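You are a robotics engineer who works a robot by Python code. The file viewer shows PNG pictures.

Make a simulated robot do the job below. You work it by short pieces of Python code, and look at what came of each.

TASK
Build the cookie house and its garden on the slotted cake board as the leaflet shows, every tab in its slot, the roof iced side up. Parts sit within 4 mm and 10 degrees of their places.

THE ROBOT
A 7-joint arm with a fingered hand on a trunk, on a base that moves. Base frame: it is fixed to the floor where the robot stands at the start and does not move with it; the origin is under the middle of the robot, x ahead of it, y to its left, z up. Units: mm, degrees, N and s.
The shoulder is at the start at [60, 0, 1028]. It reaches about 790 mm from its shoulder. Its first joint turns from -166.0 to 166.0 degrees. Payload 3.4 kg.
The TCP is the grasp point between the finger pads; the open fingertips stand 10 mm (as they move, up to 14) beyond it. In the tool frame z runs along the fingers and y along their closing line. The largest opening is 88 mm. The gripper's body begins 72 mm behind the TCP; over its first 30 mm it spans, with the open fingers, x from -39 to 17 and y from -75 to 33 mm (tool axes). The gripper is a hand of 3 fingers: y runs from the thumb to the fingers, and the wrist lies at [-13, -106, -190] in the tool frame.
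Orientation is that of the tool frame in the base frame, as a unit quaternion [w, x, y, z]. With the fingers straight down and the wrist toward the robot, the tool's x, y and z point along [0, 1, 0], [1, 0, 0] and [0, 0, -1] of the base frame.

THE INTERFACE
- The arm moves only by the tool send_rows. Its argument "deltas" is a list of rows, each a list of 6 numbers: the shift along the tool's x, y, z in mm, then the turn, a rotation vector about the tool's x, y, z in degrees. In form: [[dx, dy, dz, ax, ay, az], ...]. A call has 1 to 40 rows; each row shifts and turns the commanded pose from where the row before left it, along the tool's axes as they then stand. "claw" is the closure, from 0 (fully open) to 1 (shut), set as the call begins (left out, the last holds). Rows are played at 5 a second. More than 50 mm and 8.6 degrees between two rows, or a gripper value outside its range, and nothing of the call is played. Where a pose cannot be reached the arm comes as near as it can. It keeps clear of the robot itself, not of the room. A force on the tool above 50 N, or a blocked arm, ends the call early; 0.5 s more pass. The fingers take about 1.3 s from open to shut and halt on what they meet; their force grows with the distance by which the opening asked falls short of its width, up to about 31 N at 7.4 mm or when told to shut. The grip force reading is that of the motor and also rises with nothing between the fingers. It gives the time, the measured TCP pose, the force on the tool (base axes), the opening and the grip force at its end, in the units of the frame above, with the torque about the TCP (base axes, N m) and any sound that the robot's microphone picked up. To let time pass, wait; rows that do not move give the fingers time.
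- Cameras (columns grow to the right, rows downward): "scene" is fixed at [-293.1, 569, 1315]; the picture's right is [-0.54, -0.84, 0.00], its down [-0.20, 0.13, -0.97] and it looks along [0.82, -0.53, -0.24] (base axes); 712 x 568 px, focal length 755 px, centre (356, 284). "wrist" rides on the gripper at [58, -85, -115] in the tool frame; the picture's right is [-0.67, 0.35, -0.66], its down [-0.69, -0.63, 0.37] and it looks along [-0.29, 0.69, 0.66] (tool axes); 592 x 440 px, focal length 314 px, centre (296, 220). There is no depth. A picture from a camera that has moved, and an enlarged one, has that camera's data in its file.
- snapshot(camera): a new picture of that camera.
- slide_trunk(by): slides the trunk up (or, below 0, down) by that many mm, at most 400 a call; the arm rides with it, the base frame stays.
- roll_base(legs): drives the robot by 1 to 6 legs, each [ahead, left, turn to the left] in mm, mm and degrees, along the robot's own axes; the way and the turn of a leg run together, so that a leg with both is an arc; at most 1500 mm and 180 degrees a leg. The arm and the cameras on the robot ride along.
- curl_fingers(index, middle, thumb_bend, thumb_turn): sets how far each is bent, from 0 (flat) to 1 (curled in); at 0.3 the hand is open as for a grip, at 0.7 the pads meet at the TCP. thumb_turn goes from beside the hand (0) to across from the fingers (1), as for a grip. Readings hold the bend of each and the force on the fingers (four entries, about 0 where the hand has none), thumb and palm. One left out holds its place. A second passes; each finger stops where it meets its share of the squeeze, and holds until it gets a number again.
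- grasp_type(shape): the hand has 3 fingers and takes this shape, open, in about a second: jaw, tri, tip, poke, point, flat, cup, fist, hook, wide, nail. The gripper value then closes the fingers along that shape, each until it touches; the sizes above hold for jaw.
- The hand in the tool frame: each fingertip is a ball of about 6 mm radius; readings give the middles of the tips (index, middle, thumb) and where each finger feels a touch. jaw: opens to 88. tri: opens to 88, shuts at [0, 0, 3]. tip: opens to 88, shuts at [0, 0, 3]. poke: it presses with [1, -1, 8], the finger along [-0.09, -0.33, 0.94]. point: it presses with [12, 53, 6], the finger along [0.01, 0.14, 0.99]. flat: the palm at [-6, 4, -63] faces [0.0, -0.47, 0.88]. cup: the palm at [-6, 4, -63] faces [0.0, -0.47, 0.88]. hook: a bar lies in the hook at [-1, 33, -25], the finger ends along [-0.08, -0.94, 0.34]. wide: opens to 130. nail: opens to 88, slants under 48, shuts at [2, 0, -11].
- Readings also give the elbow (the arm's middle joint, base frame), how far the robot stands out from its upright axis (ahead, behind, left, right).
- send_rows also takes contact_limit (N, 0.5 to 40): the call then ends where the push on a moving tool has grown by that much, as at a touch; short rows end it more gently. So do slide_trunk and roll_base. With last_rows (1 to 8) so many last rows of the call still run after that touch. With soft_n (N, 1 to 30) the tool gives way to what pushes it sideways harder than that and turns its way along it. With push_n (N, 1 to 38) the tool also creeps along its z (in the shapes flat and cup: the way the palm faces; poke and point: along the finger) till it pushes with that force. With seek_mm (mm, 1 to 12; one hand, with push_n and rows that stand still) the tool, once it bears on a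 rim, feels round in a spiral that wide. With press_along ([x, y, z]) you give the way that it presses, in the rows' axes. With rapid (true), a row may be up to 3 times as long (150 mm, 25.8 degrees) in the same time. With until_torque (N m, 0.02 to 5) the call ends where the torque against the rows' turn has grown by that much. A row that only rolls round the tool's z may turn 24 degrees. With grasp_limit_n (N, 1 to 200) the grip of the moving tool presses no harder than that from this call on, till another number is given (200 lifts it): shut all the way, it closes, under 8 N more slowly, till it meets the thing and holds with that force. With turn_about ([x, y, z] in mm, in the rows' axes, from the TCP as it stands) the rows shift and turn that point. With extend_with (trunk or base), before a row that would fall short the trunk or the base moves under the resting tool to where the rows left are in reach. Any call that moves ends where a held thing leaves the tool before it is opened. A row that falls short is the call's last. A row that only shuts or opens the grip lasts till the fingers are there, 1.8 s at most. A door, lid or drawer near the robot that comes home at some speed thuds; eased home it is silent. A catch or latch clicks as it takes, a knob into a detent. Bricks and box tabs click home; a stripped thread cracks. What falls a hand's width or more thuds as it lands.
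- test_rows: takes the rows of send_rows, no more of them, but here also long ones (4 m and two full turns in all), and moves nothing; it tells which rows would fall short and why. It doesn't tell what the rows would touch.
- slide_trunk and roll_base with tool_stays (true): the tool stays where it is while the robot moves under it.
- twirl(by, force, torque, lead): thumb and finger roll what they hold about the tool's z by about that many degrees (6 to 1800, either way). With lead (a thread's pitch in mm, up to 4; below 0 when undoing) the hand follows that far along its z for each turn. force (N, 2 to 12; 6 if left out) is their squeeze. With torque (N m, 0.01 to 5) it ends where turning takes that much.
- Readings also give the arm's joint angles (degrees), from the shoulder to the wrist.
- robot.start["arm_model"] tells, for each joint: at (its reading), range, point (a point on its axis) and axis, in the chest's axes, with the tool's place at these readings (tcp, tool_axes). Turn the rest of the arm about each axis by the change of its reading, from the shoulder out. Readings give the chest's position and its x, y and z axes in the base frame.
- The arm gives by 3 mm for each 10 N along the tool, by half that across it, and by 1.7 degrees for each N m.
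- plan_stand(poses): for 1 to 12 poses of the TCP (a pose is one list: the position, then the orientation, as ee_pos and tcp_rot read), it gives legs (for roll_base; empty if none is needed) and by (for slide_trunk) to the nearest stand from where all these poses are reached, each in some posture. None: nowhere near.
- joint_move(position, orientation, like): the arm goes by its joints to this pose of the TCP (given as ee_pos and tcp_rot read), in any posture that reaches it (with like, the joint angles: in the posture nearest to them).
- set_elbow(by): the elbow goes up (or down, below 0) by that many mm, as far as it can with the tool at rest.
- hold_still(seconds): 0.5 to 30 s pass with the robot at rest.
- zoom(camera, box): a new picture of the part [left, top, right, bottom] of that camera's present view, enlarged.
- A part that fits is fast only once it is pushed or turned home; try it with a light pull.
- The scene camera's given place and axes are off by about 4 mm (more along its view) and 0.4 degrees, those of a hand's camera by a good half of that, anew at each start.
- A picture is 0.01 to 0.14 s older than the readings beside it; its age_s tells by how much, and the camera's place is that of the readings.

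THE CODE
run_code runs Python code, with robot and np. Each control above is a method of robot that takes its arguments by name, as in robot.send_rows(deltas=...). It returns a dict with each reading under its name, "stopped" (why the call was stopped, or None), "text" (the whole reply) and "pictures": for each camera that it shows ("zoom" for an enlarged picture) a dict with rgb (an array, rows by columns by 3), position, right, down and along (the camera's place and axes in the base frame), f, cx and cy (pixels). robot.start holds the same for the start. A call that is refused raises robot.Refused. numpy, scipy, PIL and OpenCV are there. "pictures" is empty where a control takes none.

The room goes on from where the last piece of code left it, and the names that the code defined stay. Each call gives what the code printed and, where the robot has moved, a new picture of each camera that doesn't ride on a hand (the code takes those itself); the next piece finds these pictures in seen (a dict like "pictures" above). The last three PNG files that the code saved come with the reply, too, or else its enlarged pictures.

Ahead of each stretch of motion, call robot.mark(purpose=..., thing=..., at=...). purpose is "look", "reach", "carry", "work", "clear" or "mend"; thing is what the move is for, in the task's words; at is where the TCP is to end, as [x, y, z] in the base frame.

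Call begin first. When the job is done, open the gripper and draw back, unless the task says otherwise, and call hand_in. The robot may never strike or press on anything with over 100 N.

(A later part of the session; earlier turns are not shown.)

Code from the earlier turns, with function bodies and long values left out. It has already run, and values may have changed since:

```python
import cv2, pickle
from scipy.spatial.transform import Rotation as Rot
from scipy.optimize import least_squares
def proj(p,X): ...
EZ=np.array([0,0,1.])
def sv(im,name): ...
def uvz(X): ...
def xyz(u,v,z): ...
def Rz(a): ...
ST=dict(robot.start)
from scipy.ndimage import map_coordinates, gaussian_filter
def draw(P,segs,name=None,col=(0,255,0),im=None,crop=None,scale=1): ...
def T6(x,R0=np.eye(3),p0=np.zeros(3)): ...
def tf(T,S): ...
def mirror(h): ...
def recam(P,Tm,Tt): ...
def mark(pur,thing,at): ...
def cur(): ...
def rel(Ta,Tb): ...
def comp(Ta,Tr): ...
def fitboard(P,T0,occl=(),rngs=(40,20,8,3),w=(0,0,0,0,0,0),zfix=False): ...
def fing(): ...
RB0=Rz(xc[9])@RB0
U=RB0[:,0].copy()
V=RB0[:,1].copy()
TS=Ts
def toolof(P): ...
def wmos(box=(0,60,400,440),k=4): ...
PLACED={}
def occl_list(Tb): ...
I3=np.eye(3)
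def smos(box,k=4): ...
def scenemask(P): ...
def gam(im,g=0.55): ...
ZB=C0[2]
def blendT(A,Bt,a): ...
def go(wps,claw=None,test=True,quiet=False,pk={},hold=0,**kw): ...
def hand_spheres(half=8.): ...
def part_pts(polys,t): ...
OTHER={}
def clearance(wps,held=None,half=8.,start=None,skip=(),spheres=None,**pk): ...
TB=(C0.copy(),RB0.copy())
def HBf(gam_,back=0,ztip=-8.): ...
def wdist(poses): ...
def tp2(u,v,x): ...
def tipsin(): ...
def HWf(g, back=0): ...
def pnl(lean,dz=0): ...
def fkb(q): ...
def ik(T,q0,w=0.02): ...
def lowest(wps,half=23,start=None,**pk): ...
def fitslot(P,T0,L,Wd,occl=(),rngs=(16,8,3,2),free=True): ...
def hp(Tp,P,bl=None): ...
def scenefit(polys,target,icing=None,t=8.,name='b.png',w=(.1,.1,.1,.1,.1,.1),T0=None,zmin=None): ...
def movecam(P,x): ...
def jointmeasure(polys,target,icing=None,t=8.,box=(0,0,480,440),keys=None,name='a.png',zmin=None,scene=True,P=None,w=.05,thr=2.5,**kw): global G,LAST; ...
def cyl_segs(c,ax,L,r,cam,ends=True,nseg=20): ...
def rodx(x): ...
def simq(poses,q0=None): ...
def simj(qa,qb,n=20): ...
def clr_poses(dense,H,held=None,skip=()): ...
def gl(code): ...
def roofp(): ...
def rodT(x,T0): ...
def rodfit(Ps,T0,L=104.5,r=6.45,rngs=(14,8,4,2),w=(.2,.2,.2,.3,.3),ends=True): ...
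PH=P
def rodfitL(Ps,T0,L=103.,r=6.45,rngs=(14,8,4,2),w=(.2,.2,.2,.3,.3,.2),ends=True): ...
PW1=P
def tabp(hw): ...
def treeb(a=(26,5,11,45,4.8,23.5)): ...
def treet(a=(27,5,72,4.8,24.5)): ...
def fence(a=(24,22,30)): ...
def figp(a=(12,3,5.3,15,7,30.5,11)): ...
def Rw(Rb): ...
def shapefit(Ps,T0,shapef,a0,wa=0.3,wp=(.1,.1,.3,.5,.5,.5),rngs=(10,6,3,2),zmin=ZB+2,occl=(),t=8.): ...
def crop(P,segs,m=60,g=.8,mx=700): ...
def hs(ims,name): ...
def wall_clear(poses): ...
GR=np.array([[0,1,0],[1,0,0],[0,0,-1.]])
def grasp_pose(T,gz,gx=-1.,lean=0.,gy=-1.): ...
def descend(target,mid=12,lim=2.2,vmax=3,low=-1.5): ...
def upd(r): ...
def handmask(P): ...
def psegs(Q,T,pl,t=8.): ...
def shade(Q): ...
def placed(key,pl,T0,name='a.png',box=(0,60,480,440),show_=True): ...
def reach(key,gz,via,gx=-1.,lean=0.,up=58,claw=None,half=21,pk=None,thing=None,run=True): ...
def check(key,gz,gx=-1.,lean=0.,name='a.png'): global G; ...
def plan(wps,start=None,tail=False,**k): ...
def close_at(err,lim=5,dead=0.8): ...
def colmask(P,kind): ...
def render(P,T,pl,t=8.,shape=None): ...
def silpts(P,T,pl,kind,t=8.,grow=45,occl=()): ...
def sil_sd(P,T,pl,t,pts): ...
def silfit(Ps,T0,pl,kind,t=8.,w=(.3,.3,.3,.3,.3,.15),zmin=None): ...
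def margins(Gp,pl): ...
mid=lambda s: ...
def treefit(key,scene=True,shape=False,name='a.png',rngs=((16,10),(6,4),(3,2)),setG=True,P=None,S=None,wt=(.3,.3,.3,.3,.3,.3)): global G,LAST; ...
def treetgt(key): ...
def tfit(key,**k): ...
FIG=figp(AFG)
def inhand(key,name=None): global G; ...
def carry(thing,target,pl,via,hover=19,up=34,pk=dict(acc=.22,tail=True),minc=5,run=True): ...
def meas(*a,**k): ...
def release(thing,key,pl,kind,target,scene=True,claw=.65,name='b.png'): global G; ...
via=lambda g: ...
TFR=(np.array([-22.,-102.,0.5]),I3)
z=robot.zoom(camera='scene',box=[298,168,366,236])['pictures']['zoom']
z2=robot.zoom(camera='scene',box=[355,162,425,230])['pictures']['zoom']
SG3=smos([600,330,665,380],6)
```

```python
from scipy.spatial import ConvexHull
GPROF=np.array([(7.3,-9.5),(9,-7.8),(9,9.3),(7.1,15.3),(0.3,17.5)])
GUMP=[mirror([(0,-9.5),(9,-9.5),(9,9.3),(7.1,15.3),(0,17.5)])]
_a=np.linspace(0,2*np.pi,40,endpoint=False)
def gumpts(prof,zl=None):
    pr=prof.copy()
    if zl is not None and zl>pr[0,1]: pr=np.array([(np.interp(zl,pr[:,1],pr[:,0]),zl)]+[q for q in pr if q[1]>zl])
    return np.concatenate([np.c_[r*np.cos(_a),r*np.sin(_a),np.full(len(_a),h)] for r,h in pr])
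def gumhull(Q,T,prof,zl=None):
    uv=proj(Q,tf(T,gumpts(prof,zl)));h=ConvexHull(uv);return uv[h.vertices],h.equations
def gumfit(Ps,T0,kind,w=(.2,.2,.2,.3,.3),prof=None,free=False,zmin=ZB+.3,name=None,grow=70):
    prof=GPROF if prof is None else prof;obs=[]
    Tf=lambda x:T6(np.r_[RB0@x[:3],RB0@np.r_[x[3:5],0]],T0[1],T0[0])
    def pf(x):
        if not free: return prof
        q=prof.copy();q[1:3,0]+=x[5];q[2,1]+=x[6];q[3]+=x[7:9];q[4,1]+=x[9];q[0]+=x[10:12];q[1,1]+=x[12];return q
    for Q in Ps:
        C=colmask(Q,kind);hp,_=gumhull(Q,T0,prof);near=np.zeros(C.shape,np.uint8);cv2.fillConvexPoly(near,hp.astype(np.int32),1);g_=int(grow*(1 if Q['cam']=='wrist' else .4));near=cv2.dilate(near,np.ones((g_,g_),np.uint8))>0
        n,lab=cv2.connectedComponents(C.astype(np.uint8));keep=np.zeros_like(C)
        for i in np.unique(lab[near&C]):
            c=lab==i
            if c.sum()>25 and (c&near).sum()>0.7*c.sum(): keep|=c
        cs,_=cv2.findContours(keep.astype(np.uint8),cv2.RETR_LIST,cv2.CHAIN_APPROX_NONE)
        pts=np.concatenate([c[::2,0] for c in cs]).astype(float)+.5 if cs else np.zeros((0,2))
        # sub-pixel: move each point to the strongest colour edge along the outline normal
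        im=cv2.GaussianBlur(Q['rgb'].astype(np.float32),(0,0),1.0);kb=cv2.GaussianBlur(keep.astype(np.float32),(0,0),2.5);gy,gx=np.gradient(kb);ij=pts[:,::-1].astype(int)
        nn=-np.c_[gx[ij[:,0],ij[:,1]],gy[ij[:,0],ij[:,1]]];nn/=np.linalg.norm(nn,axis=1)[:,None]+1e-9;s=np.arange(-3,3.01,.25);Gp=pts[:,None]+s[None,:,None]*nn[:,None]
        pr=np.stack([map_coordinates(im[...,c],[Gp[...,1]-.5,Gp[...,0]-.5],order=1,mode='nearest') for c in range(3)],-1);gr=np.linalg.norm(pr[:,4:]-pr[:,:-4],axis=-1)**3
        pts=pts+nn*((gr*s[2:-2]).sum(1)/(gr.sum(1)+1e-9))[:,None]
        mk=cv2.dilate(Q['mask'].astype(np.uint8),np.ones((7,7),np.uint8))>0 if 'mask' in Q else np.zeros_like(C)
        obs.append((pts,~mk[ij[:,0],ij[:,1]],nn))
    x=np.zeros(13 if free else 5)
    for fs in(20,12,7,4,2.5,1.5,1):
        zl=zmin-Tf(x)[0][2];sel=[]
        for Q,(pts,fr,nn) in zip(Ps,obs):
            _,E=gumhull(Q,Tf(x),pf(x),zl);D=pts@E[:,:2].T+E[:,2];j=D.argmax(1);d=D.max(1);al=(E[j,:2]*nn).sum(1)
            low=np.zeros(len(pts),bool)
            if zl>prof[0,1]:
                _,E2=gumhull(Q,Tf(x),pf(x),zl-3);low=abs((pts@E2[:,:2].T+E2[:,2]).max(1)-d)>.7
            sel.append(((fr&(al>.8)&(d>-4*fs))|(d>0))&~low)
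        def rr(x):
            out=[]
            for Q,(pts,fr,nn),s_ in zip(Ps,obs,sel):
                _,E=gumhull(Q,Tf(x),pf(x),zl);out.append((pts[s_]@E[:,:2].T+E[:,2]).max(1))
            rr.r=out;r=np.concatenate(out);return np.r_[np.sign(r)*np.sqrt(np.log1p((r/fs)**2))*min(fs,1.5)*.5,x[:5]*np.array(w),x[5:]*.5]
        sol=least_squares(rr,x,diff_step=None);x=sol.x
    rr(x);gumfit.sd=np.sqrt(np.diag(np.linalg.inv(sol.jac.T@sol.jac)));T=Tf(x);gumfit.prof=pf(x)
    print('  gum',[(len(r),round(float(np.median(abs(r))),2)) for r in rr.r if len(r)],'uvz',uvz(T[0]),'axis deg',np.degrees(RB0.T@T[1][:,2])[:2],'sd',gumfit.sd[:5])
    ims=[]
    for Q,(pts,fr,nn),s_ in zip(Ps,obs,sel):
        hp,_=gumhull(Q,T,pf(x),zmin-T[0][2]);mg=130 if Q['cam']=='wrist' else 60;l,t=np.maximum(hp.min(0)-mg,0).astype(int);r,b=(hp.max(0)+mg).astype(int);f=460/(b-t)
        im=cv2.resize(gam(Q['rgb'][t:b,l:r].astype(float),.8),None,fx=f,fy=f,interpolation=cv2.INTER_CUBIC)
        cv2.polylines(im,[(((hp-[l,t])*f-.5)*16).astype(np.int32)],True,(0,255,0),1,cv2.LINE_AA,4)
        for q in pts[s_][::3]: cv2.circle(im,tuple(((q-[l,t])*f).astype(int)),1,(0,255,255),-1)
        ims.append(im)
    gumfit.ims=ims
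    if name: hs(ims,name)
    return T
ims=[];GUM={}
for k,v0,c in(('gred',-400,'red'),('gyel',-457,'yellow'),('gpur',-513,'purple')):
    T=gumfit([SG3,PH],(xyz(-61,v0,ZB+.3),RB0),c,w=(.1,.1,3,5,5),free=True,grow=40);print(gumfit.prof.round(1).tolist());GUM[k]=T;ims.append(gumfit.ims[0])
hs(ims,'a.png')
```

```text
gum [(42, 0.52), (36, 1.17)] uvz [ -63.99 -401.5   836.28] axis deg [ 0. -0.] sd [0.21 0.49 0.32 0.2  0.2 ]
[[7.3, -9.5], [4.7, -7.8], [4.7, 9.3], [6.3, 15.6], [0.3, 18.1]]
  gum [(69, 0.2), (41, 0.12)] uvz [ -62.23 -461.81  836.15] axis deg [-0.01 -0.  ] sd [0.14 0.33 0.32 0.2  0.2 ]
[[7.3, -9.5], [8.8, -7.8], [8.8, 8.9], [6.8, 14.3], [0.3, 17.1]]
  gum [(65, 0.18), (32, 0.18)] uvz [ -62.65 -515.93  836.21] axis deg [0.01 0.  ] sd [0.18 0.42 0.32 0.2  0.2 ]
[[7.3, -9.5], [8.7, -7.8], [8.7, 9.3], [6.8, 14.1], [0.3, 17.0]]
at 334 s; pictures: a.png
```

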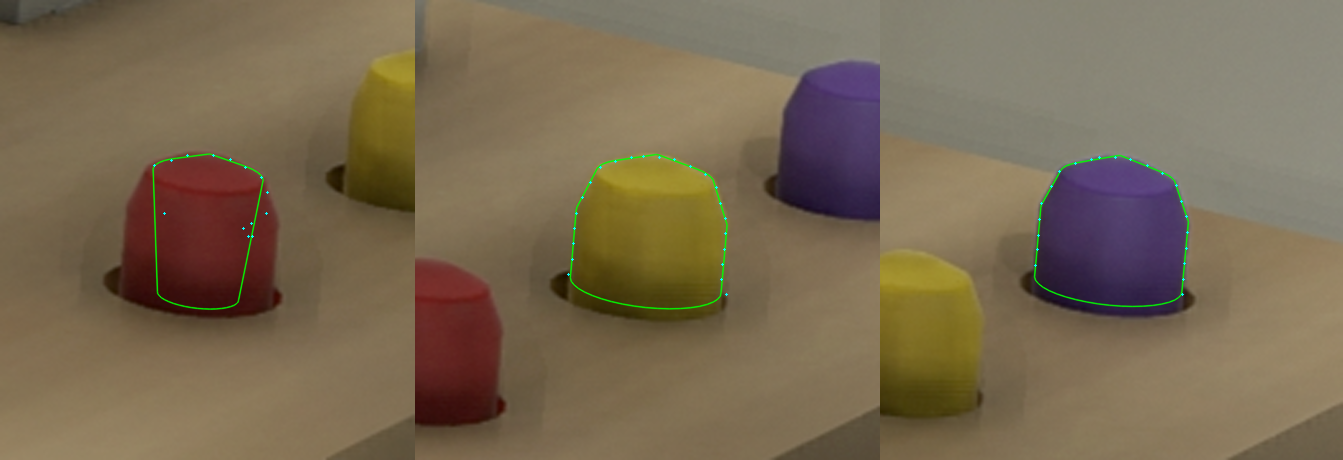

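```python
def samp(Q,X): 
    u,v=proj(Q,X).astype(int);return Q['rgb'][v-2:v+3,u-2:u+3].reshape(-1,3).mean(0).round()
for h in(2,6,10,16): print([samp(SG3,xyz(-62.5+d,-404,ZB+h)) for d in(-6,0,6)],samp(PH,xyz(-62,-404,ZB+h)))
S=smos([420,370,520,450],6);print('house',[samp(S,xyz(-9,v,ZB+h)) for v,h in((25,10),(-25,10),(25,40),(0,50))],samp(S,xyz(30,30,ZB+78)),samp(PW1,xyz(50,30,ZB+78)))
def colmask(P,kind):
    im=cv2.GaussianBlur(P['rgb'].astype(np.float32),(0,0),1.3);r,g,b=im[...,0]+1,im[...,1]+1,im[...,2]+1
    m=dict(green=(g>1.2*r)&(g>1.2*b),blue=(b>1.4*r)&(b>1.17*g),red=(r>1.9*g)&(r>1.9*b)&((g-b)<0.11*(r-b)),yellow=(r>2.1*b)&(g>1.9*b)&(g>.72*r),purple=(b>1.35*g)&(r>1.12*g)&(b>r))[kind]
    return cv2.morphologyEx(m.astype(np.uint8),cv2.MORPH_OPEN,np.ones((3,3),np.uint8))>0
GPROF=np.array([(7.3,-9.5),(8.9,-7.8),(8.9,9.2),(6.8,14.3),(0.3,17.1)])
GUM['gred']=gumfit([SG3,PH],(xyz(-62,-404,ZB+.3),RB0),'red',w=(.1,.1,3,5,5),grow=40,name='a.png')
_hs0=hand_spheres
def hand_spheres(half=8.):
    e=half-8;S=[]
    for x,xk in((5,10.5),(-9,-13.5)):
        for y,z,r in((8+e,3,6.8),(13+e*.85,-12,8),(19+e*.7,-24,8),(24+e*.5,-36,9),(24.5+e*.4,-46,8.5),(25+e*.25,-55,9),(22+e*.1,-64,9),(18,-73,10.5)): S.append((x+(xk-x)*max(0,-z)/73,y,z,r))
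    S+=[(0,-8-e,3,7.3),(0,-16-e*.85,-12,8.5),(0,-21-e*.7,-22,8.5),(0,-26-e*.55,-32,10),(-2,-33-e*.25,-55,15),(-4,-32,-80,21),(-4,-5,-85,21),(-11,-45,-110,32),(58,-85,-115,22)]
    return np.array(S,float)
def gum_pose(c,lean,yaw=-90,low=7.9):
    """c: centre on the surface. lean: degrees toward the robot; lowest tip centre at height low"""
    R_=RB0@Rz(yaw)@Rot.from_rotvec([np.radians(lean),0,0]).as_matrix()@GR.T
    tips=np.array([[5.2,14,3.2],[-9.2,14,3.2],[0,-14,2.5]])@R_.T;mid=(tips[0]+tips[1])/2*.5+tips[2]*.5;mid=mid+R_@[0,-1.5,0]
    return c+np.array([-mid[0],-mid[1],low-tips[:,2].min()]),R_
for ln in(16,20,24):
    g=gum_pose(xyz(-29,0,ZB),ln);print(ln,uvz(g[0]),(RB0.T@g[1][:,2]).round(2),wdist([g]))
    for dz,hf in((0,14),(0,23),(14,14)): clr_poses([(g[0]+[0,0,dz],g[1])],hand_spheres(hf))
```

```text
[array([48., 11.,  8.]), array([63., 18., 16.]), array([52., 13.,  9.])] [81. 23. 21.]
[array([71., 19., 16.]), array([80., 25., 21.]), array([75., 21., 17.])] [101.  31.  28.]
[array([74., 21., 18.]), array([85., 27., 24.]), array([80., 23., 19.])] [114.  36.  34.]
[array([99., 39., 34.]), array([94., 31., 28.]), array([102.,  79.,  58.])] [138.  43.  39.]
house [array([58., 36., 27.]), array([63., 39., 30.]), array([70., 41., 29.]), array([71., 42., 30.])] [167. 179. 183.] [86. 51. 36.]
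  gum [(61, 0.7), (33, 0.43)] uvz [ -61.84 -404.96  836.03] axis deg [-0.01 -0.  ] sd [0.18 0.39 0.17 0.2  0.2 ]
16 [-28.82  -1.5  849.46] [ 0.28  0.   -0.96] [471.04]
  clr {'g1': (7.5, 0), 'wr': (25.6, 0), 'ra': (3.0, 0), 'rb': (8.0, 0), 'rod': (18.0, 0)} lowest 837 shelf 117
  clr {'g1': (7.5, 0), 'wr': (22.6, 0), 'wl': (27.3, 0), 'ra': (2.9, 0), 'rb': (8.0, 0), 'rod': (18.0, 0)} lowest 837 shelf 117
  clr {'g1': (7.5, 0), 'wr': (26.2, 0), 'ra': (0.1, 0), 'rb': (7.5, 0), 'rod': (15.3, 0)} lowest 851 shelf 106
20 [-29.04  -1.5  850.  ] [ 0.34  0.   -0.94] [461.09]
  clr {'g1': (7.7, 0), 'wr': (27.8, 0), 'ra': (6.9, 0), 'rb': (11.8, 0), 'rod': (22.3, 0)} lowest 837 shelf 121
  clr {'g1': (7.7, 0), 'wr': (22.7, 0), 'wl': (27.8, 0), 'ra': (6.0, 0), 'rb': (11.8, 0), 'rod': (22.3, 0)} lowest 837 shelf 121
  clr {'g1': (7.7, 0), 'wr': (27.9, 0), 'ra': (2.6, 0), 'rb': (9.6, 0), 'rod': (19.8, 0)} lowest 851 shelf 110
24 [-29.25  -1.5  850.51] [ 0.41  0.   -0.91] [451.62]
  clr {'g1': (7.8, 0), 'wr': (28.8, 0), 'ra': (10.1, 0), 'rb': (15.6, 0), 'rod': (26.9, 0)} lowest 837 shelf 126
  clr {'g1': (7.8, 0), 'wr': (22.8, 0), 'wl': (27.8, 0), 'ra': (9.0, 0), 'rb': (15.5, 0), 'rod': (26.9, 0)} lowest 837 shelf 126
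  clr {'g1': (7.8, 0), 'wr': (28.8, 0), 'ra': (5.2, 0), 'rb': (11.7, 0), 'rod': (24.5, 0)} lowest 851 shelf 115
at 334 s; pictures: a.png
```

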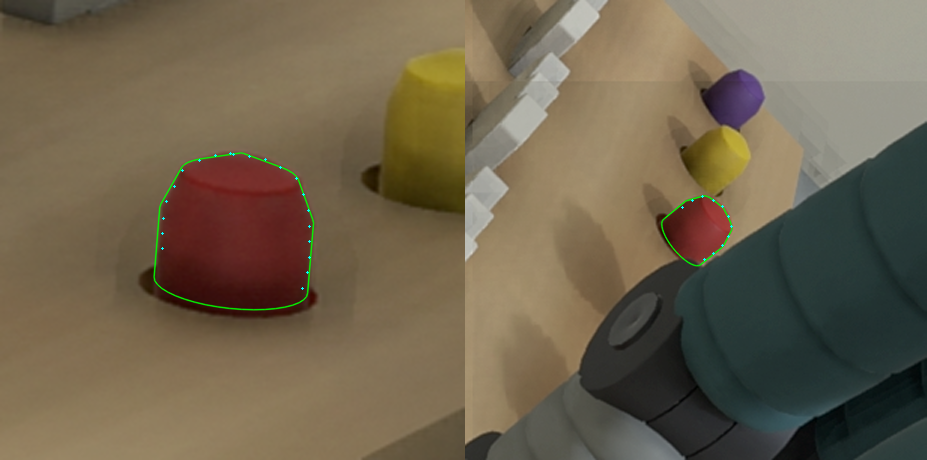

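```python
def colmask(P,kind):
    im=cv2.GaussianBlur(P['rgb'].astype(np.float32),(0,0),1.1);r,g,b=im[...,0]+1,im[...,1]+1,im[...,2]+1
    m=dict(green=(g>1.2*r)&(g>1.2*b),blue=(b>1.4*r)&(b>1.17*g),red=(r>1.95*g)&(r>1.95*b)&((g-b)<0.19*(r-b)),yellow=(r>2.3*b)&(g>2.1*b)&(g>.72*r),purple=(b>1.35*g)&(r>1.12*g)&(b>r))[kind]
    return cv2.morphologyEx(m.astype(np.uint8),cv2.MORPH_OPEN,np.ones((3,3),np.uint8))>0
for k,c in(('gred','red'),('gyel','yellow'),('gpur','purple')):
    GUM[k]=gumfit([SG3,PH],(GUM[k][0],RB0),c,w=(.1,.1,3,5,5),grow=40);OTHER[k]=(rel(TB,(GUM[k][0],RB0)),GUMP,18.)
for yw,ln in((-90,21),(-97,20),(-102,19),(-106,18)):
    g=gum_pose(xyz(-29,0,ZB),ln,yw);print(yw,ln,uvz(g[0]),(RB0.T@g[1][:,2]).round(2),wdist([g]))
    for dz,hf in((0,23),(14,14)): clr_poses([(g[0]+[0,0,dz],g[1])],hand_spheres(hf))
g=gum_pose(GUM['gred'][0],19,-100);p,R=cur();pk=dict(acc=.22,tail=True)
wps=[(p+[0,0,38],R,16),(g[0]+[0,0,42]+V*25,g[1],20),(g[0]+[0,0,22],g[1])]
clearance(wps,half=24,**pk);ps=plan(wps,**pk);print(simq(ps)[::2].round(0),wdist(ps).round(),wall_clear(ps))
```

```text
gum [(68, 0.51), (41, 0.34)] uvz [ -61.9  -405.14  836.05] axis deg [0.01 0.  ] sd [0.14 0.3  0.15 0.2  0.2 ]
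  gum [(68, 0.42), (39, 0.25)] uvz [ -62.22 -461.85  836.07] axis deg [-0. -0.] sd [0.15 0.33 0.16 0.2  0.2 ]
  gum [(65, 0.3), (32, 0.3)] uvz [ -62.63 -515.96  836.07] axis deg [0. 0.] sd [0.18 0.41 0.17 0.2  0.2 ]
-90 21 [-29.09  -1.5  850.13] [ 0.36  0.   -0.93] [458.67]
  clr {'g1': (7.7, 0), 'wr': (22.7, 0), 'wl': (27.8, 0), 'ra': (6.8, 0), 'rb': (12.7, 0), 'rod': (23.4, 0)} lowest 837 shelf 122
  clr {'g1': (7.7, 0), 'wr': (28.1, 0), 'ra': (3.2, 0), 'rb': (10.1, 0), 'rod': (21.0, 0)} lowest 851 shelf 111
-97 20 [-29.22  -1.48 850.  ] [ 0.34 -0.04 -0.94] [476.9]
  clr {'g1': (9.2, 0), 'wr': (24.9, 0), 'wl': (25.0, 0), 'ra': (9.9, 0), 'rb': (7.3, 0), 'rod': (23.3, 0)} lowest 837 shelf 115
  clr {'g1': (9.6, 0), 'wr': (29.7, 0), 'wl': (29.7, 0), 'ra': (6.0, 0), 'rb': (6.3, 0), 'rod': (21.0, 0)} lowest 851 shelf 104
-102 19 [-29.29  -1.47 849.87] [ 0.32 -0.07 -0.95] [490.06]
  clr {'g1': (7.4, 0), 'wr': (26.7, 0), 'wl': (22.7, 0), 'ra': (11.8, 0), 'rb': (3.1, 0), 'rod': (21.2, 0)} lowest 837 shelf 111
  clr {'g1': (9.3, 0), 'wl': (27.2, 0), 'ra': (7.8, 0), 'rb': (3.6, 0), 'rod': (20.7, 0)} lowest 851 shelf 99
-106 18 [-29.35  -1.46 849.73] [ 0.3  -0.09 -0.95] [500.56]
  clr {'g1': (6.0, 0), 'wr': (28.2, 0), 'wl': (20.8, 0), 'ra': (12.6, 0), 'rb': (-0.6, 0), 'rod': (19.2, 0)} lowest 837 shelf 108
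  clr {'g1': (8.5, 0), 'wl': (24.8, 0), 'ra': (9.0, 0), 'rb': (0.7, 0), 'rod': (19.1, 0)} lowest 851 shelf 95
  clearance (hand,part) {'ra': (15.2, 99.0), 'ttr': (23.9, 99.0), 'red': (8.9, 99.0), 'gred': (15.4, 99.0), 'gyel': (23.1, 99.0)} shelf 108 rows 28
[[-32.  19. -13. 118.  30.   8. -28.   0.]
 [-38.  16. -20. 117.  25.  13. -23.   0.]
 [-40.  15. -22. 118.  23.  13. -21.   0.]
 [-48.  14. -31. 120.  20.  10. -10.   0.]
 [-62.  16. -49. 124.  17.   8.   3.   0.]
 [-74.  21. -65. 126.  20.   6.  14.   0.]
 [-78.  27. -73. 127.  26.   8.  23.   0.]
 [-78.  35. -77. 127.  32.  11.  32.   0.]
 [-74.  43. -79. 125.  36.  16.  41.   0.]
 [-69.  51. -80. 121.  39.  23.  51.   0.]
 [-65.  56. -81. 118.  41.  29.  58.   0.]
 [-64.  59. -82. 116.  41.  33.  64.   0.]
 [-59.  59. -79. 115.  43.  31.  62.   0.]
 [-55.  59. -76. 114.  43.  28.  60.   0.]] [357. 358. 359. 359. 357. 353. 348. 341. 333. 327. 322. 319. 318. 318. 320. 324. 329. 335. 343. 350. 356. 361. 365. 366. 368. 370. 371. 371.] 134.0990805168662
at 334 s; pictures: none, as the robot has not moved
```

```python
YW,LN=-96,21
g=gum_pose(GUM['gred'][0],LN,YW);p,R=cur()
wps=[(p+[0,0,38],R,16),(g[0]+[0,0,42]+V*25,g[1],20),(g[0]+[0,0,22],g[1])]
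assert clearance(wps,half=22,**pk)>5
mark('reach','red gumdrop',g[0]);go(wps,pk=pk)
P=wmos((100,150,400,440));S=smos([600,335,640,378],6);S['mask']=scenemask(S)
T=gumfit([P,SG3],GUM['gred'],'red',w=(.1,.1,1,5,5),name=None);im=gumfit.ims[0]
T1=gumfit([P],GUM['gred'],'red',w=(.1,.1,3,5,5));hs([im,gumfit.ims[0],cv2.resize(S['rgb'],None,fx=1.7,fy=1.7)],'a.png')
```

```text
clearance (hand,part) {'ra': (15.4, 99.0), 'red': (7.0, 99.0), 'gred': (14.5, 99.0), 'gyel': (24.0, 99.0)} shelf 114 rows 27
t 340.0 stop: None | uvz [ -62.55 -405.65  870.67] F(uvz) [0.78 0.35 0.1 ] Tq [-0.02  0.01  0.01] w 29.5 gf 0.1 q [-54.  54. -74. 117.  46.  22.  53.] {}
   rows 27 err [-0.4   0.97 -1.56] [ 0.32 -0.04  0.09] shelf 114
  gum [(82, 0.31), (69, 1.01)] uvz [ -62.66 -404.5   836.7 ] axis deg [ 0.01 -0.04] sd [0.06 0.13 0.19 0.2  0.2 ]
  gum [(82, 0.32)] uvz [ -62.81 -404.94  836.05] axis deg [ 0.03 -0.01] sd [0.08 0.21 0.33 0.2  0.2 ]
at 340 s; pictures: scene, a.png
```

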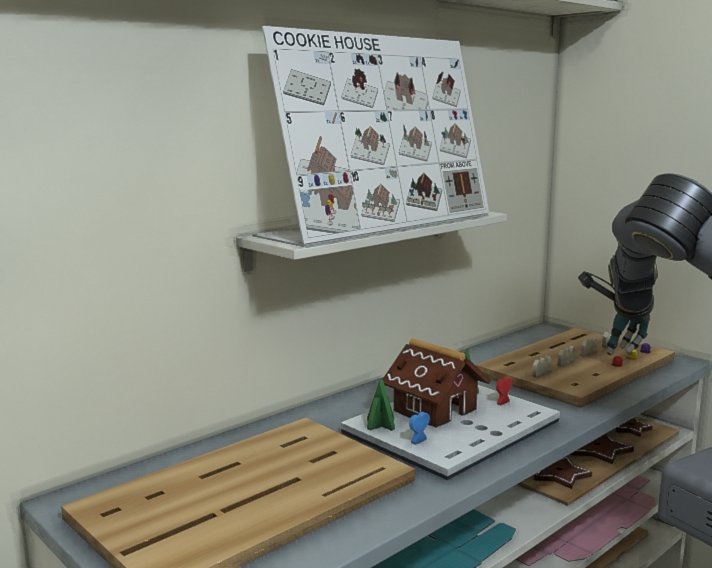

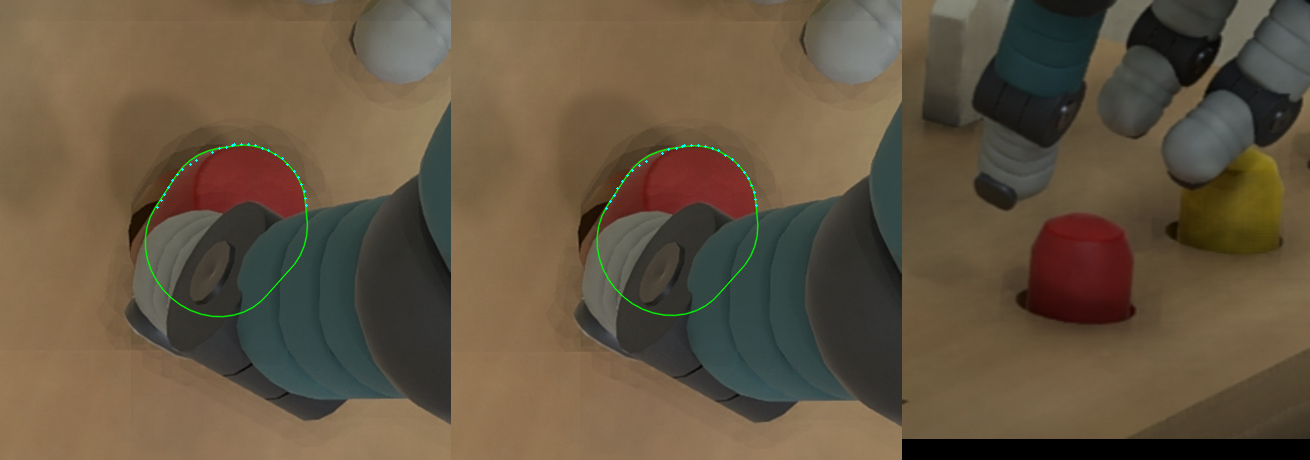

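```python
c=xyz(-62.4,-405.0,ZB+.2);g=gum_pose(c,LN,YW)
go([(g[0]+[0,0,10],g[1],3),(g[0]-[0,0,.3],g[1])],pk=dict(vmax=4,wmax=2),contact_limit=2.0);fing()
print('gum in tool',rel(cur(),(c,RB0))[0],'wanted',rel(g,(c,RB0))[0])
P=wmos((100,150,400,440));S=smos([600,335,640,378],6);S['mask']=scenemask(S)
T=gumfit([P],(c,RB0),'red',w=(.3,.3,3,5,5));print(rel(toolof(P),T)[0]);hs([gumfit.ims[0],cv2.resize(S['rgb'],None,fx=1.7,fy=1.7)],'a.png')
```

```text
t 342.2 stop: stopped in row 8: the force on the tool changed by as much as was asked; the commanded pose now lies on the row's line, as far along as the tool got | uvz [ -64.49 -406.04  851.86] F(uvz) [-1.31  0.06  2.9 ] Tq [-0.06  0.    0.01] w 29.5 gf 0.1 q [-52.  54. -70. 118.  48.  18.  52.] {}
   rows 8 err [-1.85  0.44  1.83] [ 0.23 -0.06  0.11] shelf 140
   tips [[5.0, 21.6, 2.8], [-8.9, 20.7, 2.9], [0.5, -22.3, 2.6]] ff [0.0, 2.3, 0.0, 0.0, 0.0, 0.0] touch [None, [-12.8, 19.2, 10.1], None] bend [0.56, 0.56, 0.57, 1.0] w 29.5 gf 0.1
gum in tool [-3.8  -1.19 15.38] wanted [-5.   -1.5  13.27]
  gum [(130, 0.62)] uvz [ -62.19 -405.62  836.26] axis deg [-0.02 -0.02] sd [0.07 0.22 0.3  0.2  0.19]
[-2.99 -1.55 16.18]
at 342 s; pictures: scene, a.png
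```

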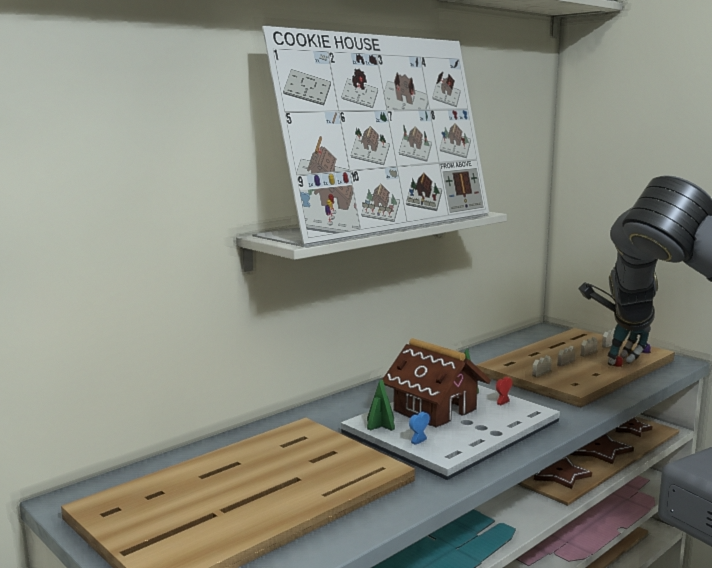

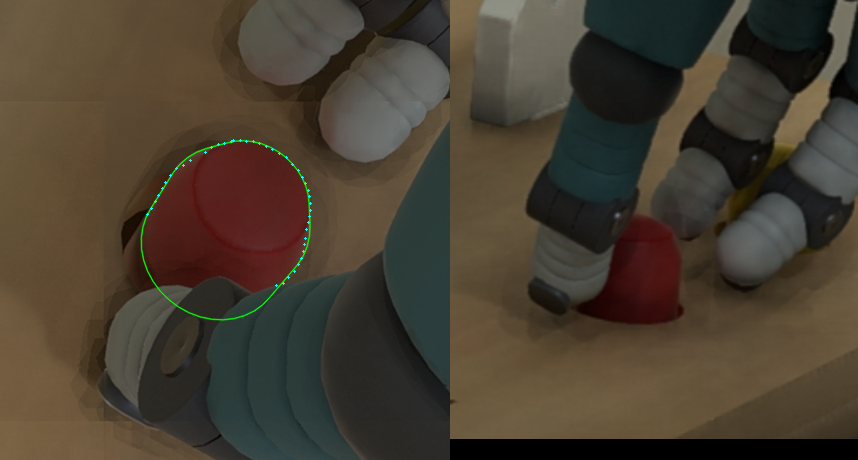

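```python
close_at([2.0,0.0,0.3])
P=wmos((100,150,400,440));S=smos([600,335,640,378],6);S['mask']=scenemask(S)
T=gumfit([P],(xyz(-62.2,-405.4,ZB+.2),RB0),'red',w=(.3,.3,3,1,1));G=rel(toolof(P),T);print(G[0]);hs([gumfit.ims[0],cv2.resize(S['rgb'],None,fx=1.7,fy=1.7)],'a.png')
```

```text
t 343.6 stop: None | uvz [ -62.28 -405.48  852.44] F(uvz) [-0.06 -0.29  1.9 ] Tq [-0.02 -0.02 -0.01] w 9.5 gf 3.4 q [-52.  55. -70. 117.  48.  19.  53.] {}
   tips [[5.0, 11.1, 3.8], [-10.1, 12.1, 3.3], [1.4, -11.7, 3.8]] ff [2.1, 3.1, 0.0, 0.0, 4.3, 0.0] touch [[2.2, 6.7, 4.2], [-9.3, 8.2, 4.8], [-1.1, -8.3, 3.0]] bend [0.65, 0.64, 0.66, 1.0] w 9.5 gf 3.4
  gum [(83, 0.4)] uvz [ -62.58 -406.71  836.24] axis deg [-0.46 -0.12] sd [0.12 0.3  0.33 0.96 0.72]
[-5.72  1.95 16.05]
at 344 s; pictures: scene, a.png
```

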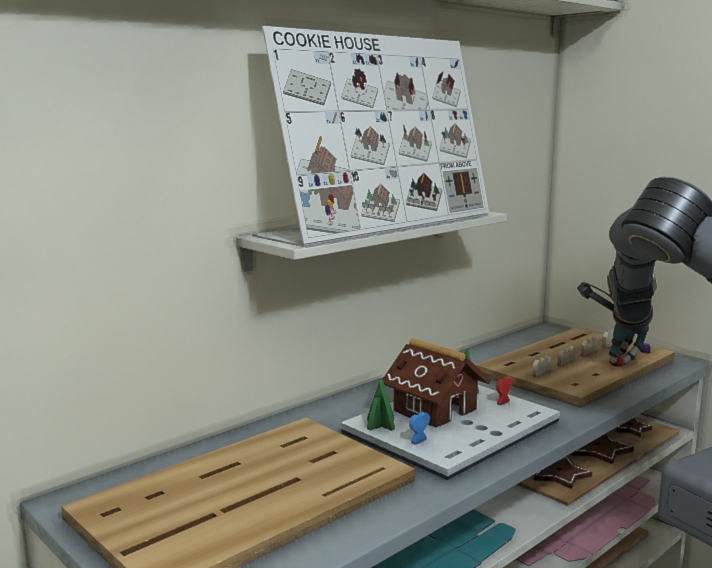

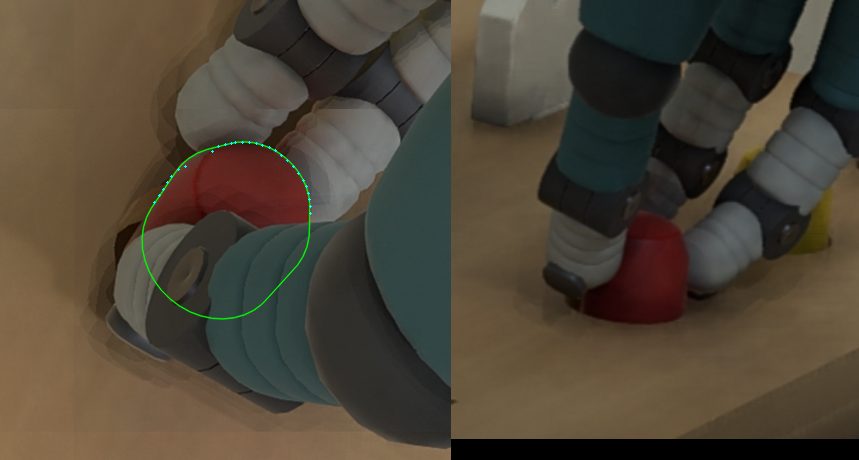

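```python
def gtgt(u0,dz=0,du=0,dv=0,bl=None,keepR=None):
    """tool pose that puts the held gumdrop upright over the hole at u0, with the least turn of the hand"""
    p,R=cur();ax=R@G[1][:,2];k=np.cross(ax,EZ);a=np.arcsin(min(1,np.linalg.norm(k)));R2=(Rot.from_rotvec(k/(np.linalg.norm(k)+1e-12)*a).as_matrix()@R) if keepR is None else keepR
    o=xyz(u0+du,dv,ZB+dz)-R2@G[0];return (o,R2) if bl is None else (o,R2,bl)
def gclear(wps,half=12,**pk):
    poses=plan(wps,**pk);dense=[blendT(a,b,s) for a,b in zip([cur()]+poses[:-1],poses) for s in(.25,.5,.75,1)]
    H=np.r_[hand_spheres(half),[np.r_[tf(G,np.array([[0,0,h]]))[0],10.] for h in(-4,4)]];clr_poses(dense,H);print('  wall %.0f'%wall_clear(poses),'wd',wdist(poses).min().round(),wdist(poses).max().round(),'rows',len(poses))
OTHER.pop('gred');G=(G[0]*.5+.5*rel(cur(),(xyz(-62.3,-405.8,ZB+.2),RB0))[0],cur()[1].T@RB0)
p,R=cur();hv=gtgt(-29,19,du=-9)
wps=[(p+[0,0,36],R,16),(xyz(-80,-110,905),R,50),(hv[0]+[0,0,6]-U*22-V*14,R,16),hv];pk=dict(acc=.2,tail=True,vmax=38)
gclear(wps,**pk);print(simq(plan(wps,**pk))[::3].round(0))
```

```text
clr {'g1': (18.0, 79), 'ra': (14.2, 79), 'rb': (13.7, 79), 'gyel': (28.1, 0)} lowest 823 shelf 105
  wall 134 wd 335.0 467.0 rows 20
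[[ -53.   54.  -71.  117.   47.   19.   53.    0.]
 [ -59.   53.  -78.  118.   44.   25.   55.    0.]
 [ -75.   59.  -85.  122.   43.   32.   65.    0.]
 [ -95.   68.  -89.  122.   41.   46.   82.    0.]
 [-105.   74.  -89.  112.   39.   61.   97.    0.]
 [-103.   79.  -86.   96.   40.   71.  108.    0.]
 [ -98.   81.  -84.   86.   40.   74.  111.    0.]]
at 344 s; pictures: none, as the robot has not moved
```

```python
def gmeas(kind,u0,name='a.png',w=(.3,.3,.3,.15,.15),free=False,scene=True,setG=True,seated=False):
    global G,LAST
    e0=cur();pr=ST.get('prior');P=wmos((0,60,480,440));Tt=toolof(P);T0=comp(Tt,G);oc=occl_list(TB)
    Tb=fitboard(P,TB,occl=[(T0,GUMP,18.)]+oc,rngs=(14,6,3),w=(.2,.2,.2,3,3,3));bs=fitboard.segs;Pb=recam(P,Tb,TB);Tv=comp(TB,rel(Tb,Tt));T0=comp(Tv,G);Ps=[Pb]
    Pb['rgb']=P['rgb']
    if scene:
        c=proj(smos([440,400,500,450],1) if False else SREF,T0[0]);S=smos([c[0]-22,c[1]-26,c[0]+22,c[1]+20],6);S['mask']=np.zeros(S['rgb'].shape[:2],bool);Ps.append(S)
    T=gumfit(Ps,T0,kind,w=w,free=free);G2=rel(Tv,T);bot=uvz(tf(T,np.array([[0,0,GPROF[0,1]]]))[0])-[u0,0,ZB]
    print('  cam corr',RB0.T@(Tv[0]-Tt[0]),' G',G2[0],'dG',G2[0]-G[0],'| bottom-hole',bot,'origin-hole',uvz(T[0])-[u0,0,ZB])
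    if free: print(gumfit.prof.round(1).tolist())
    if pr is not None: print('  true-cmd',RB0.T@(Tv[0]-pr[0]))
    if setG: G=G2;b=pr if pr is not None else e0;ST['est']=(Tv[0]*.72+b[0]*.28,blendT(e0,Tv,.35)[1])
    LAST=dict(P=P,Pb=Pb,Ps=Ps,T=T,Tv=Tv)
    if name:
        uv=proj(Pb,T[0]).astype(int);im=draw(P,bs,col=(255,0,0))[max(0,uv[1]-330):uv[1]+270,max(0,uv[0]-400):uv[0]+200];hs(gumfit.ims+[cv2.resize(im,None,fx=460/im.shape[0],fy=460/im.shape[0],interpolation=cv2.INTER_AREA)],name)
    return LAST
SREF=recam(dict(robot.snapshot(camera='scene')['pictures']['scene']),TS,TB)
mark('carry','red gumdrop',gtgt(-29)[0]);go(wps,pk=pk);fing()
m=gmeas('red',-29,free=True,setG=False)
```

```text
t 347.9 stop: None | uvz [-37.18  -1.18 869.52] F(uvz) [-0.18  0.14  0.  ] Tq [-0.02 -0.03 -0.01] w 8.9 gf 4.8 q [-97.  81. -83.  85.  39.  73. 112.] {}
   rows 20 err [ 0.91 -2.29 -2.09] [-0.4  -0.1  -0.03] shelf 105
   tips [[5.9, 10.2, 2.9], [-9.3, 11.5, 3.2], [1.4, -11.7, 3.8]] ff [2.2, 3.5, 0.0, 0.1, 4.7, 0.0] touch [[3.3, 7.5, 4.2], [-6.7, 9.0, 3.6], [-0.7, -7.8, 3.5]] bend [0.66, 0.64, 0.66, 1.0] w 8.9 gf 4.8
  fit n,med|r|,inl: [(90, 0.16, 73)]
  gum [(87, 0.75), (119, 0.41)] uvz [-37.3   -0.37 852.73] axis deg [ 3.11 -5.11] sd [0.38 0.52 0.92 2.69 2.05]
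  cam corr [ 0.75  1.57 -0.42]  G [-5.97  0.17 15.17] dG [-0.2  -1.   -0.47] | bottom-hole [-8.82  0.48  7.33] origin-hole [-8.3  -0.37 16.78]
[[6.7, -10.3], [8.4, -7.1], [8.4, 8.9], [6.7, 14.5], [0.3, 17.5]]
  true-cmd [ 0.91 -1.32 -2.59]
at 348 s; pictures: scene, a.png
```

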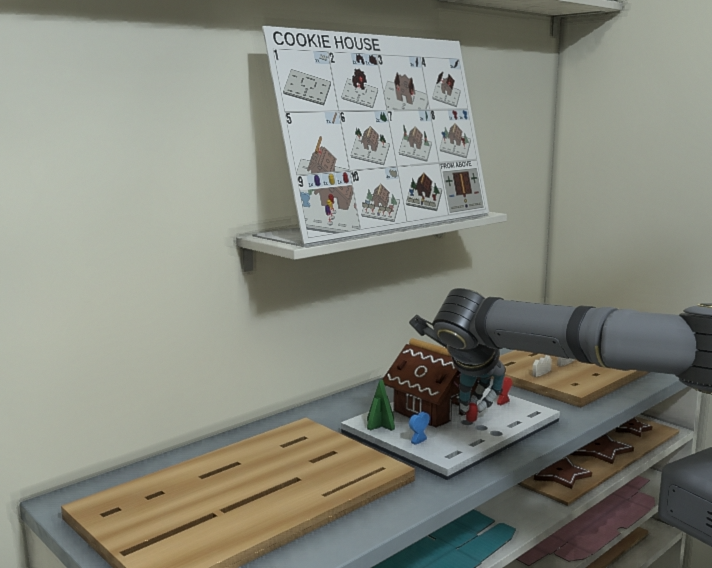

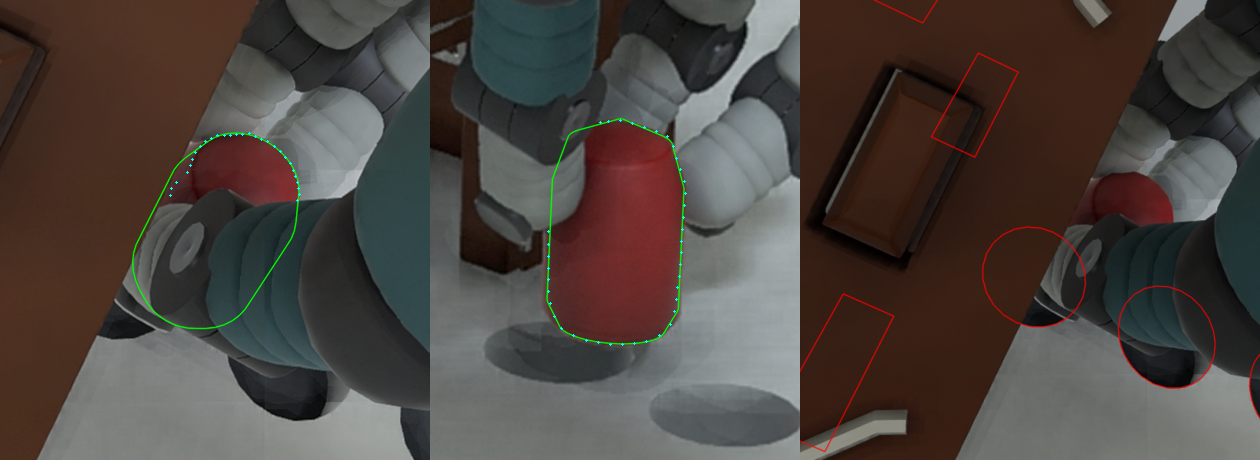

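```python
GPROF=np.array([(7.0,-10.0),(8.8,-7.0),(8.8,9.1),(6.8,14.4),(0.3,17.3)])
_gumfit=gumfit
def occmask(Q,X):
    m=np.zeros(Q['rgb'].shape[:2],bool);dist=(X-Q['position'])@Q['along']
    for k,(T,pl,t) in PLACED.items():
        T=comp(TB,T);pts=tf(T,part_pts(pl,t));z=(pts-Q['position'])@Q['along']
        if k in('ra','rb','blue','red') and z.min()>5 and z.mean()<dist-10: m|=render(Q,T,pl,t)
    return cv2.dilate(m.astype(np.uint8),np.ones((15,15),np.uint8))>0
Pb,S=m['Ps'];Pb['mask']=Pb['mask']|occmask(Pb,m['T'][0]);T0=comp(m['Tv'],G)
T=gumfit([Pb,S],T0,'red',w=(.3,.3,.3,.3,.3),name='a.png');print(rel(m['Tv'],T)[0],G[0],uvz(tf(T,np.array([[0,0,-10.]]))[0]))
P=m['P'];sv(draw(P,fitboard.segs,col=(255,0,0))[::2,::2],'b.png')
```

```text
gum [(59, 0.31), (118, 0.9)] uvz [-36.66  -1.01 852.59] axis deg [-0.01 -1.33] sd [0.25 0.32 0.18 1.46 1.45]
[-5.36  0.74 15.54] [-5.77  1.18 15.64] [-36.66  -0.78 842.6 ]
at 348 s; pictures: a.png, b.png
```

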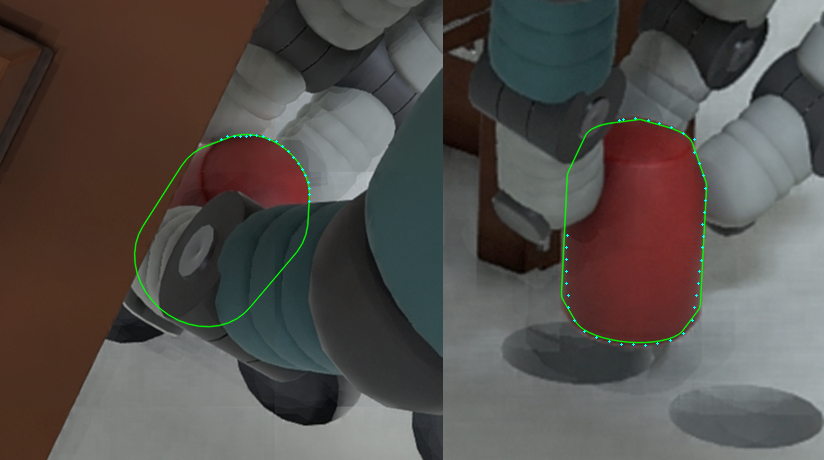

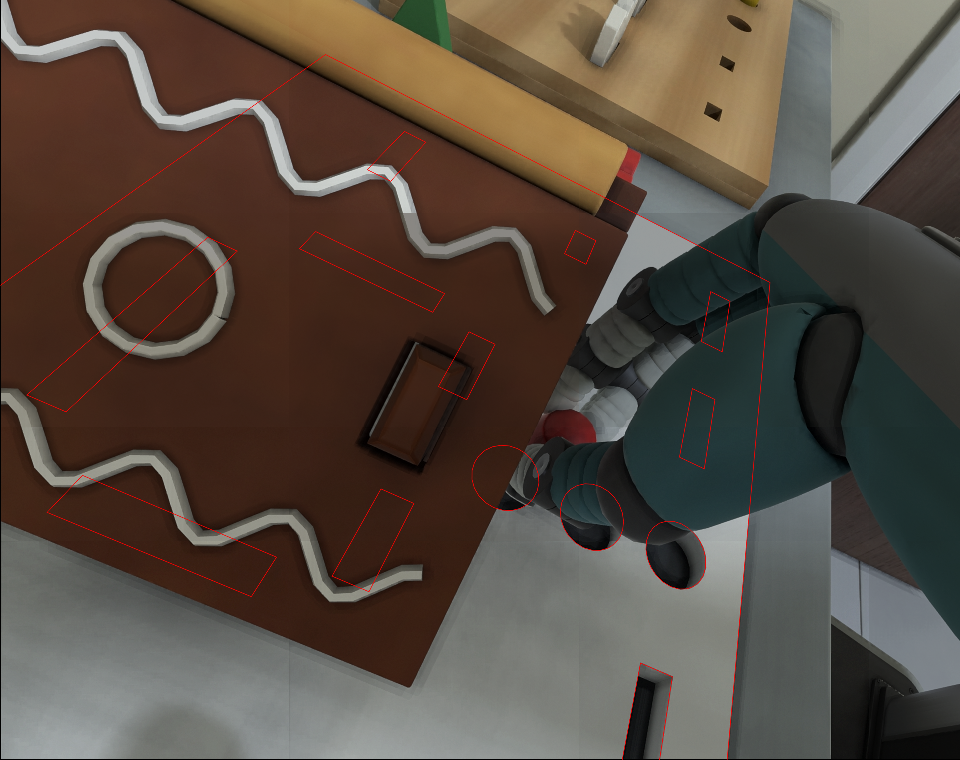

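```python
G=rel(m['Tv'],T);pr=ST['prior'];ST['est']=(m['Tv'][0]*.72+pr[0]*.28,blendT(cur(),m['Tv'],.35)[1])
wps=[gtgt(-29,12.5,bl=2),gtgt(-29,-1)];gclear(wps,vmax=3,wmax=1.5)
go(wps,pk=dict(vmax=3,wmax=1.5),contact_limit=2.2);fing()
def gmeas(kind,u0,name='a.png',w=(.3,.3,.3,.3,.3),scene=True,setG=True,T0=None):
    global G,LAST
    e0=cur();pr=ST.get('prior');P=wmos((0,60,480,440));Tt=toolof(P);Tg=comp(Tt,G);oc=occl_list(TB)
    Tb=fitboard(P,TB,occl=[(Tg,GUMP,18.)]+oc,rngs=(14,6,3),w=(.2,.2,.2,3,3,3));bs=fitboard.segs;Pb=recam(P,Tb,TB);Tv=comp(TB,rel(Tb,Tt));T0=T0 or comp(Tv,G);Ps=[Pb]
    Pb['mask']=P['mask']|occmask(Pb,T0[0])
    if scene:
        c=proj(SREF,T0[0]);S=smos([c[0]-22,c[1]-26,c[0]+22,c[1]+20],6);S['mask']=occmask(S,T0[0]);Ps.append(S)
    T=gumfit(Ps,T0,kind,w=w);G2=rel(Tv,T);bot=uvz(tf(T,np.array([[0,0,GPROF[0,1]]]))[0])-[u0,0,ZB]
    print('  cam corr',RB0.T@(Tv[0]-Tt[0]),' G',G2[0],'dG',G2[0]-G[0],'| bottom-hole',bot,'origin-hole',uvz(T[0])-[u0,0,ZB])
    if pr is not None: print('  true-cmd',RB0.T@(Tv[0]-pr[0]))
    if setG: G=G2;b=pr if pr is not None else e0;ST['est']=(Tv[0]*.72+b[0]*.28,blendT(e0,Tv,.35)[1])
    LAST=dict(P=P,Pb=Pb,Ps=Ps,T=T,Tv=Tv)
    if name:
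        uv=proj(Pb,T[0]).astype(int);im=draw(P,bs,col=(255,0,0))[max(0,uv[1]-330):uv[1]+270,max(0,uv[0]-400):uv[0]+200];hs(gumfit.ims+[cv2.resize(im,None,fx=460/im.shape[0],fy=460/im.shape[0],interpolation=cv2.INTER_AREA)],name)
    return LAST
m=gmeas('red',-29,setG=False)
```

```text
clr {'g1': (9.5, 19), 'wl': (29.9, 19), 'ra': (7.7, 15), 'rb': (7.6, 15), 'rod': (21.0, 19)} lowest 821 shelf 107
  wall 193 wd 468.0 476.0 rows 10
t 350.6 stop: stopped in row 10: the force on the tool changed by as much as was asked; the commanded pose now lies on the row's line, as far along as the tool got | uvz [-28.44   0.67 852.09] F(uvz) [0.25 0.26 1.7 ] Tq [-0.01  0.02  0.01] w 9.1 gf 5.2 q [-94.  84. -83.  82.  41.  74. 113.] {}
   rows 10 err [ 1.08 -0.5   0.74] [ 0.35  0.14 -0.01] shelf 107
   tips [[5.9, 10.2, 2.9], [-9.3, 11.5, 3.2], [1.5, -11.3, 2.6]] ff [3.0, 3.6, 0.1, 0.0, 4.7, 0.0] touch [[2.9, 7.2, 3.9], [-6.9, 7.9, 3.9], [-0.6, -7.1, 4.7]] bend [0.66, 0.65, 0.66, 1.0] w 9.1 gf 5.2
  fit n,med|r|,inl: [(69, 0.17, 57)]
  gum [(53, 0.17)] uvz [-27.71   0.41 836.29] axis deg [ 0.66 -0.86] sd [1.84 2.44 1.31 2.09 2.  ]
  cam corr [ 0.28  1.86 -0.45]  G [-4.31  0.85 15.23] dG [ 1.05  0.11 -0.31] | bottom-hole [ 1.17  0.56 -9.65] origin-hole [1.29 0.41 0.35]
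at 351 s; pictures: scene, a.png
```

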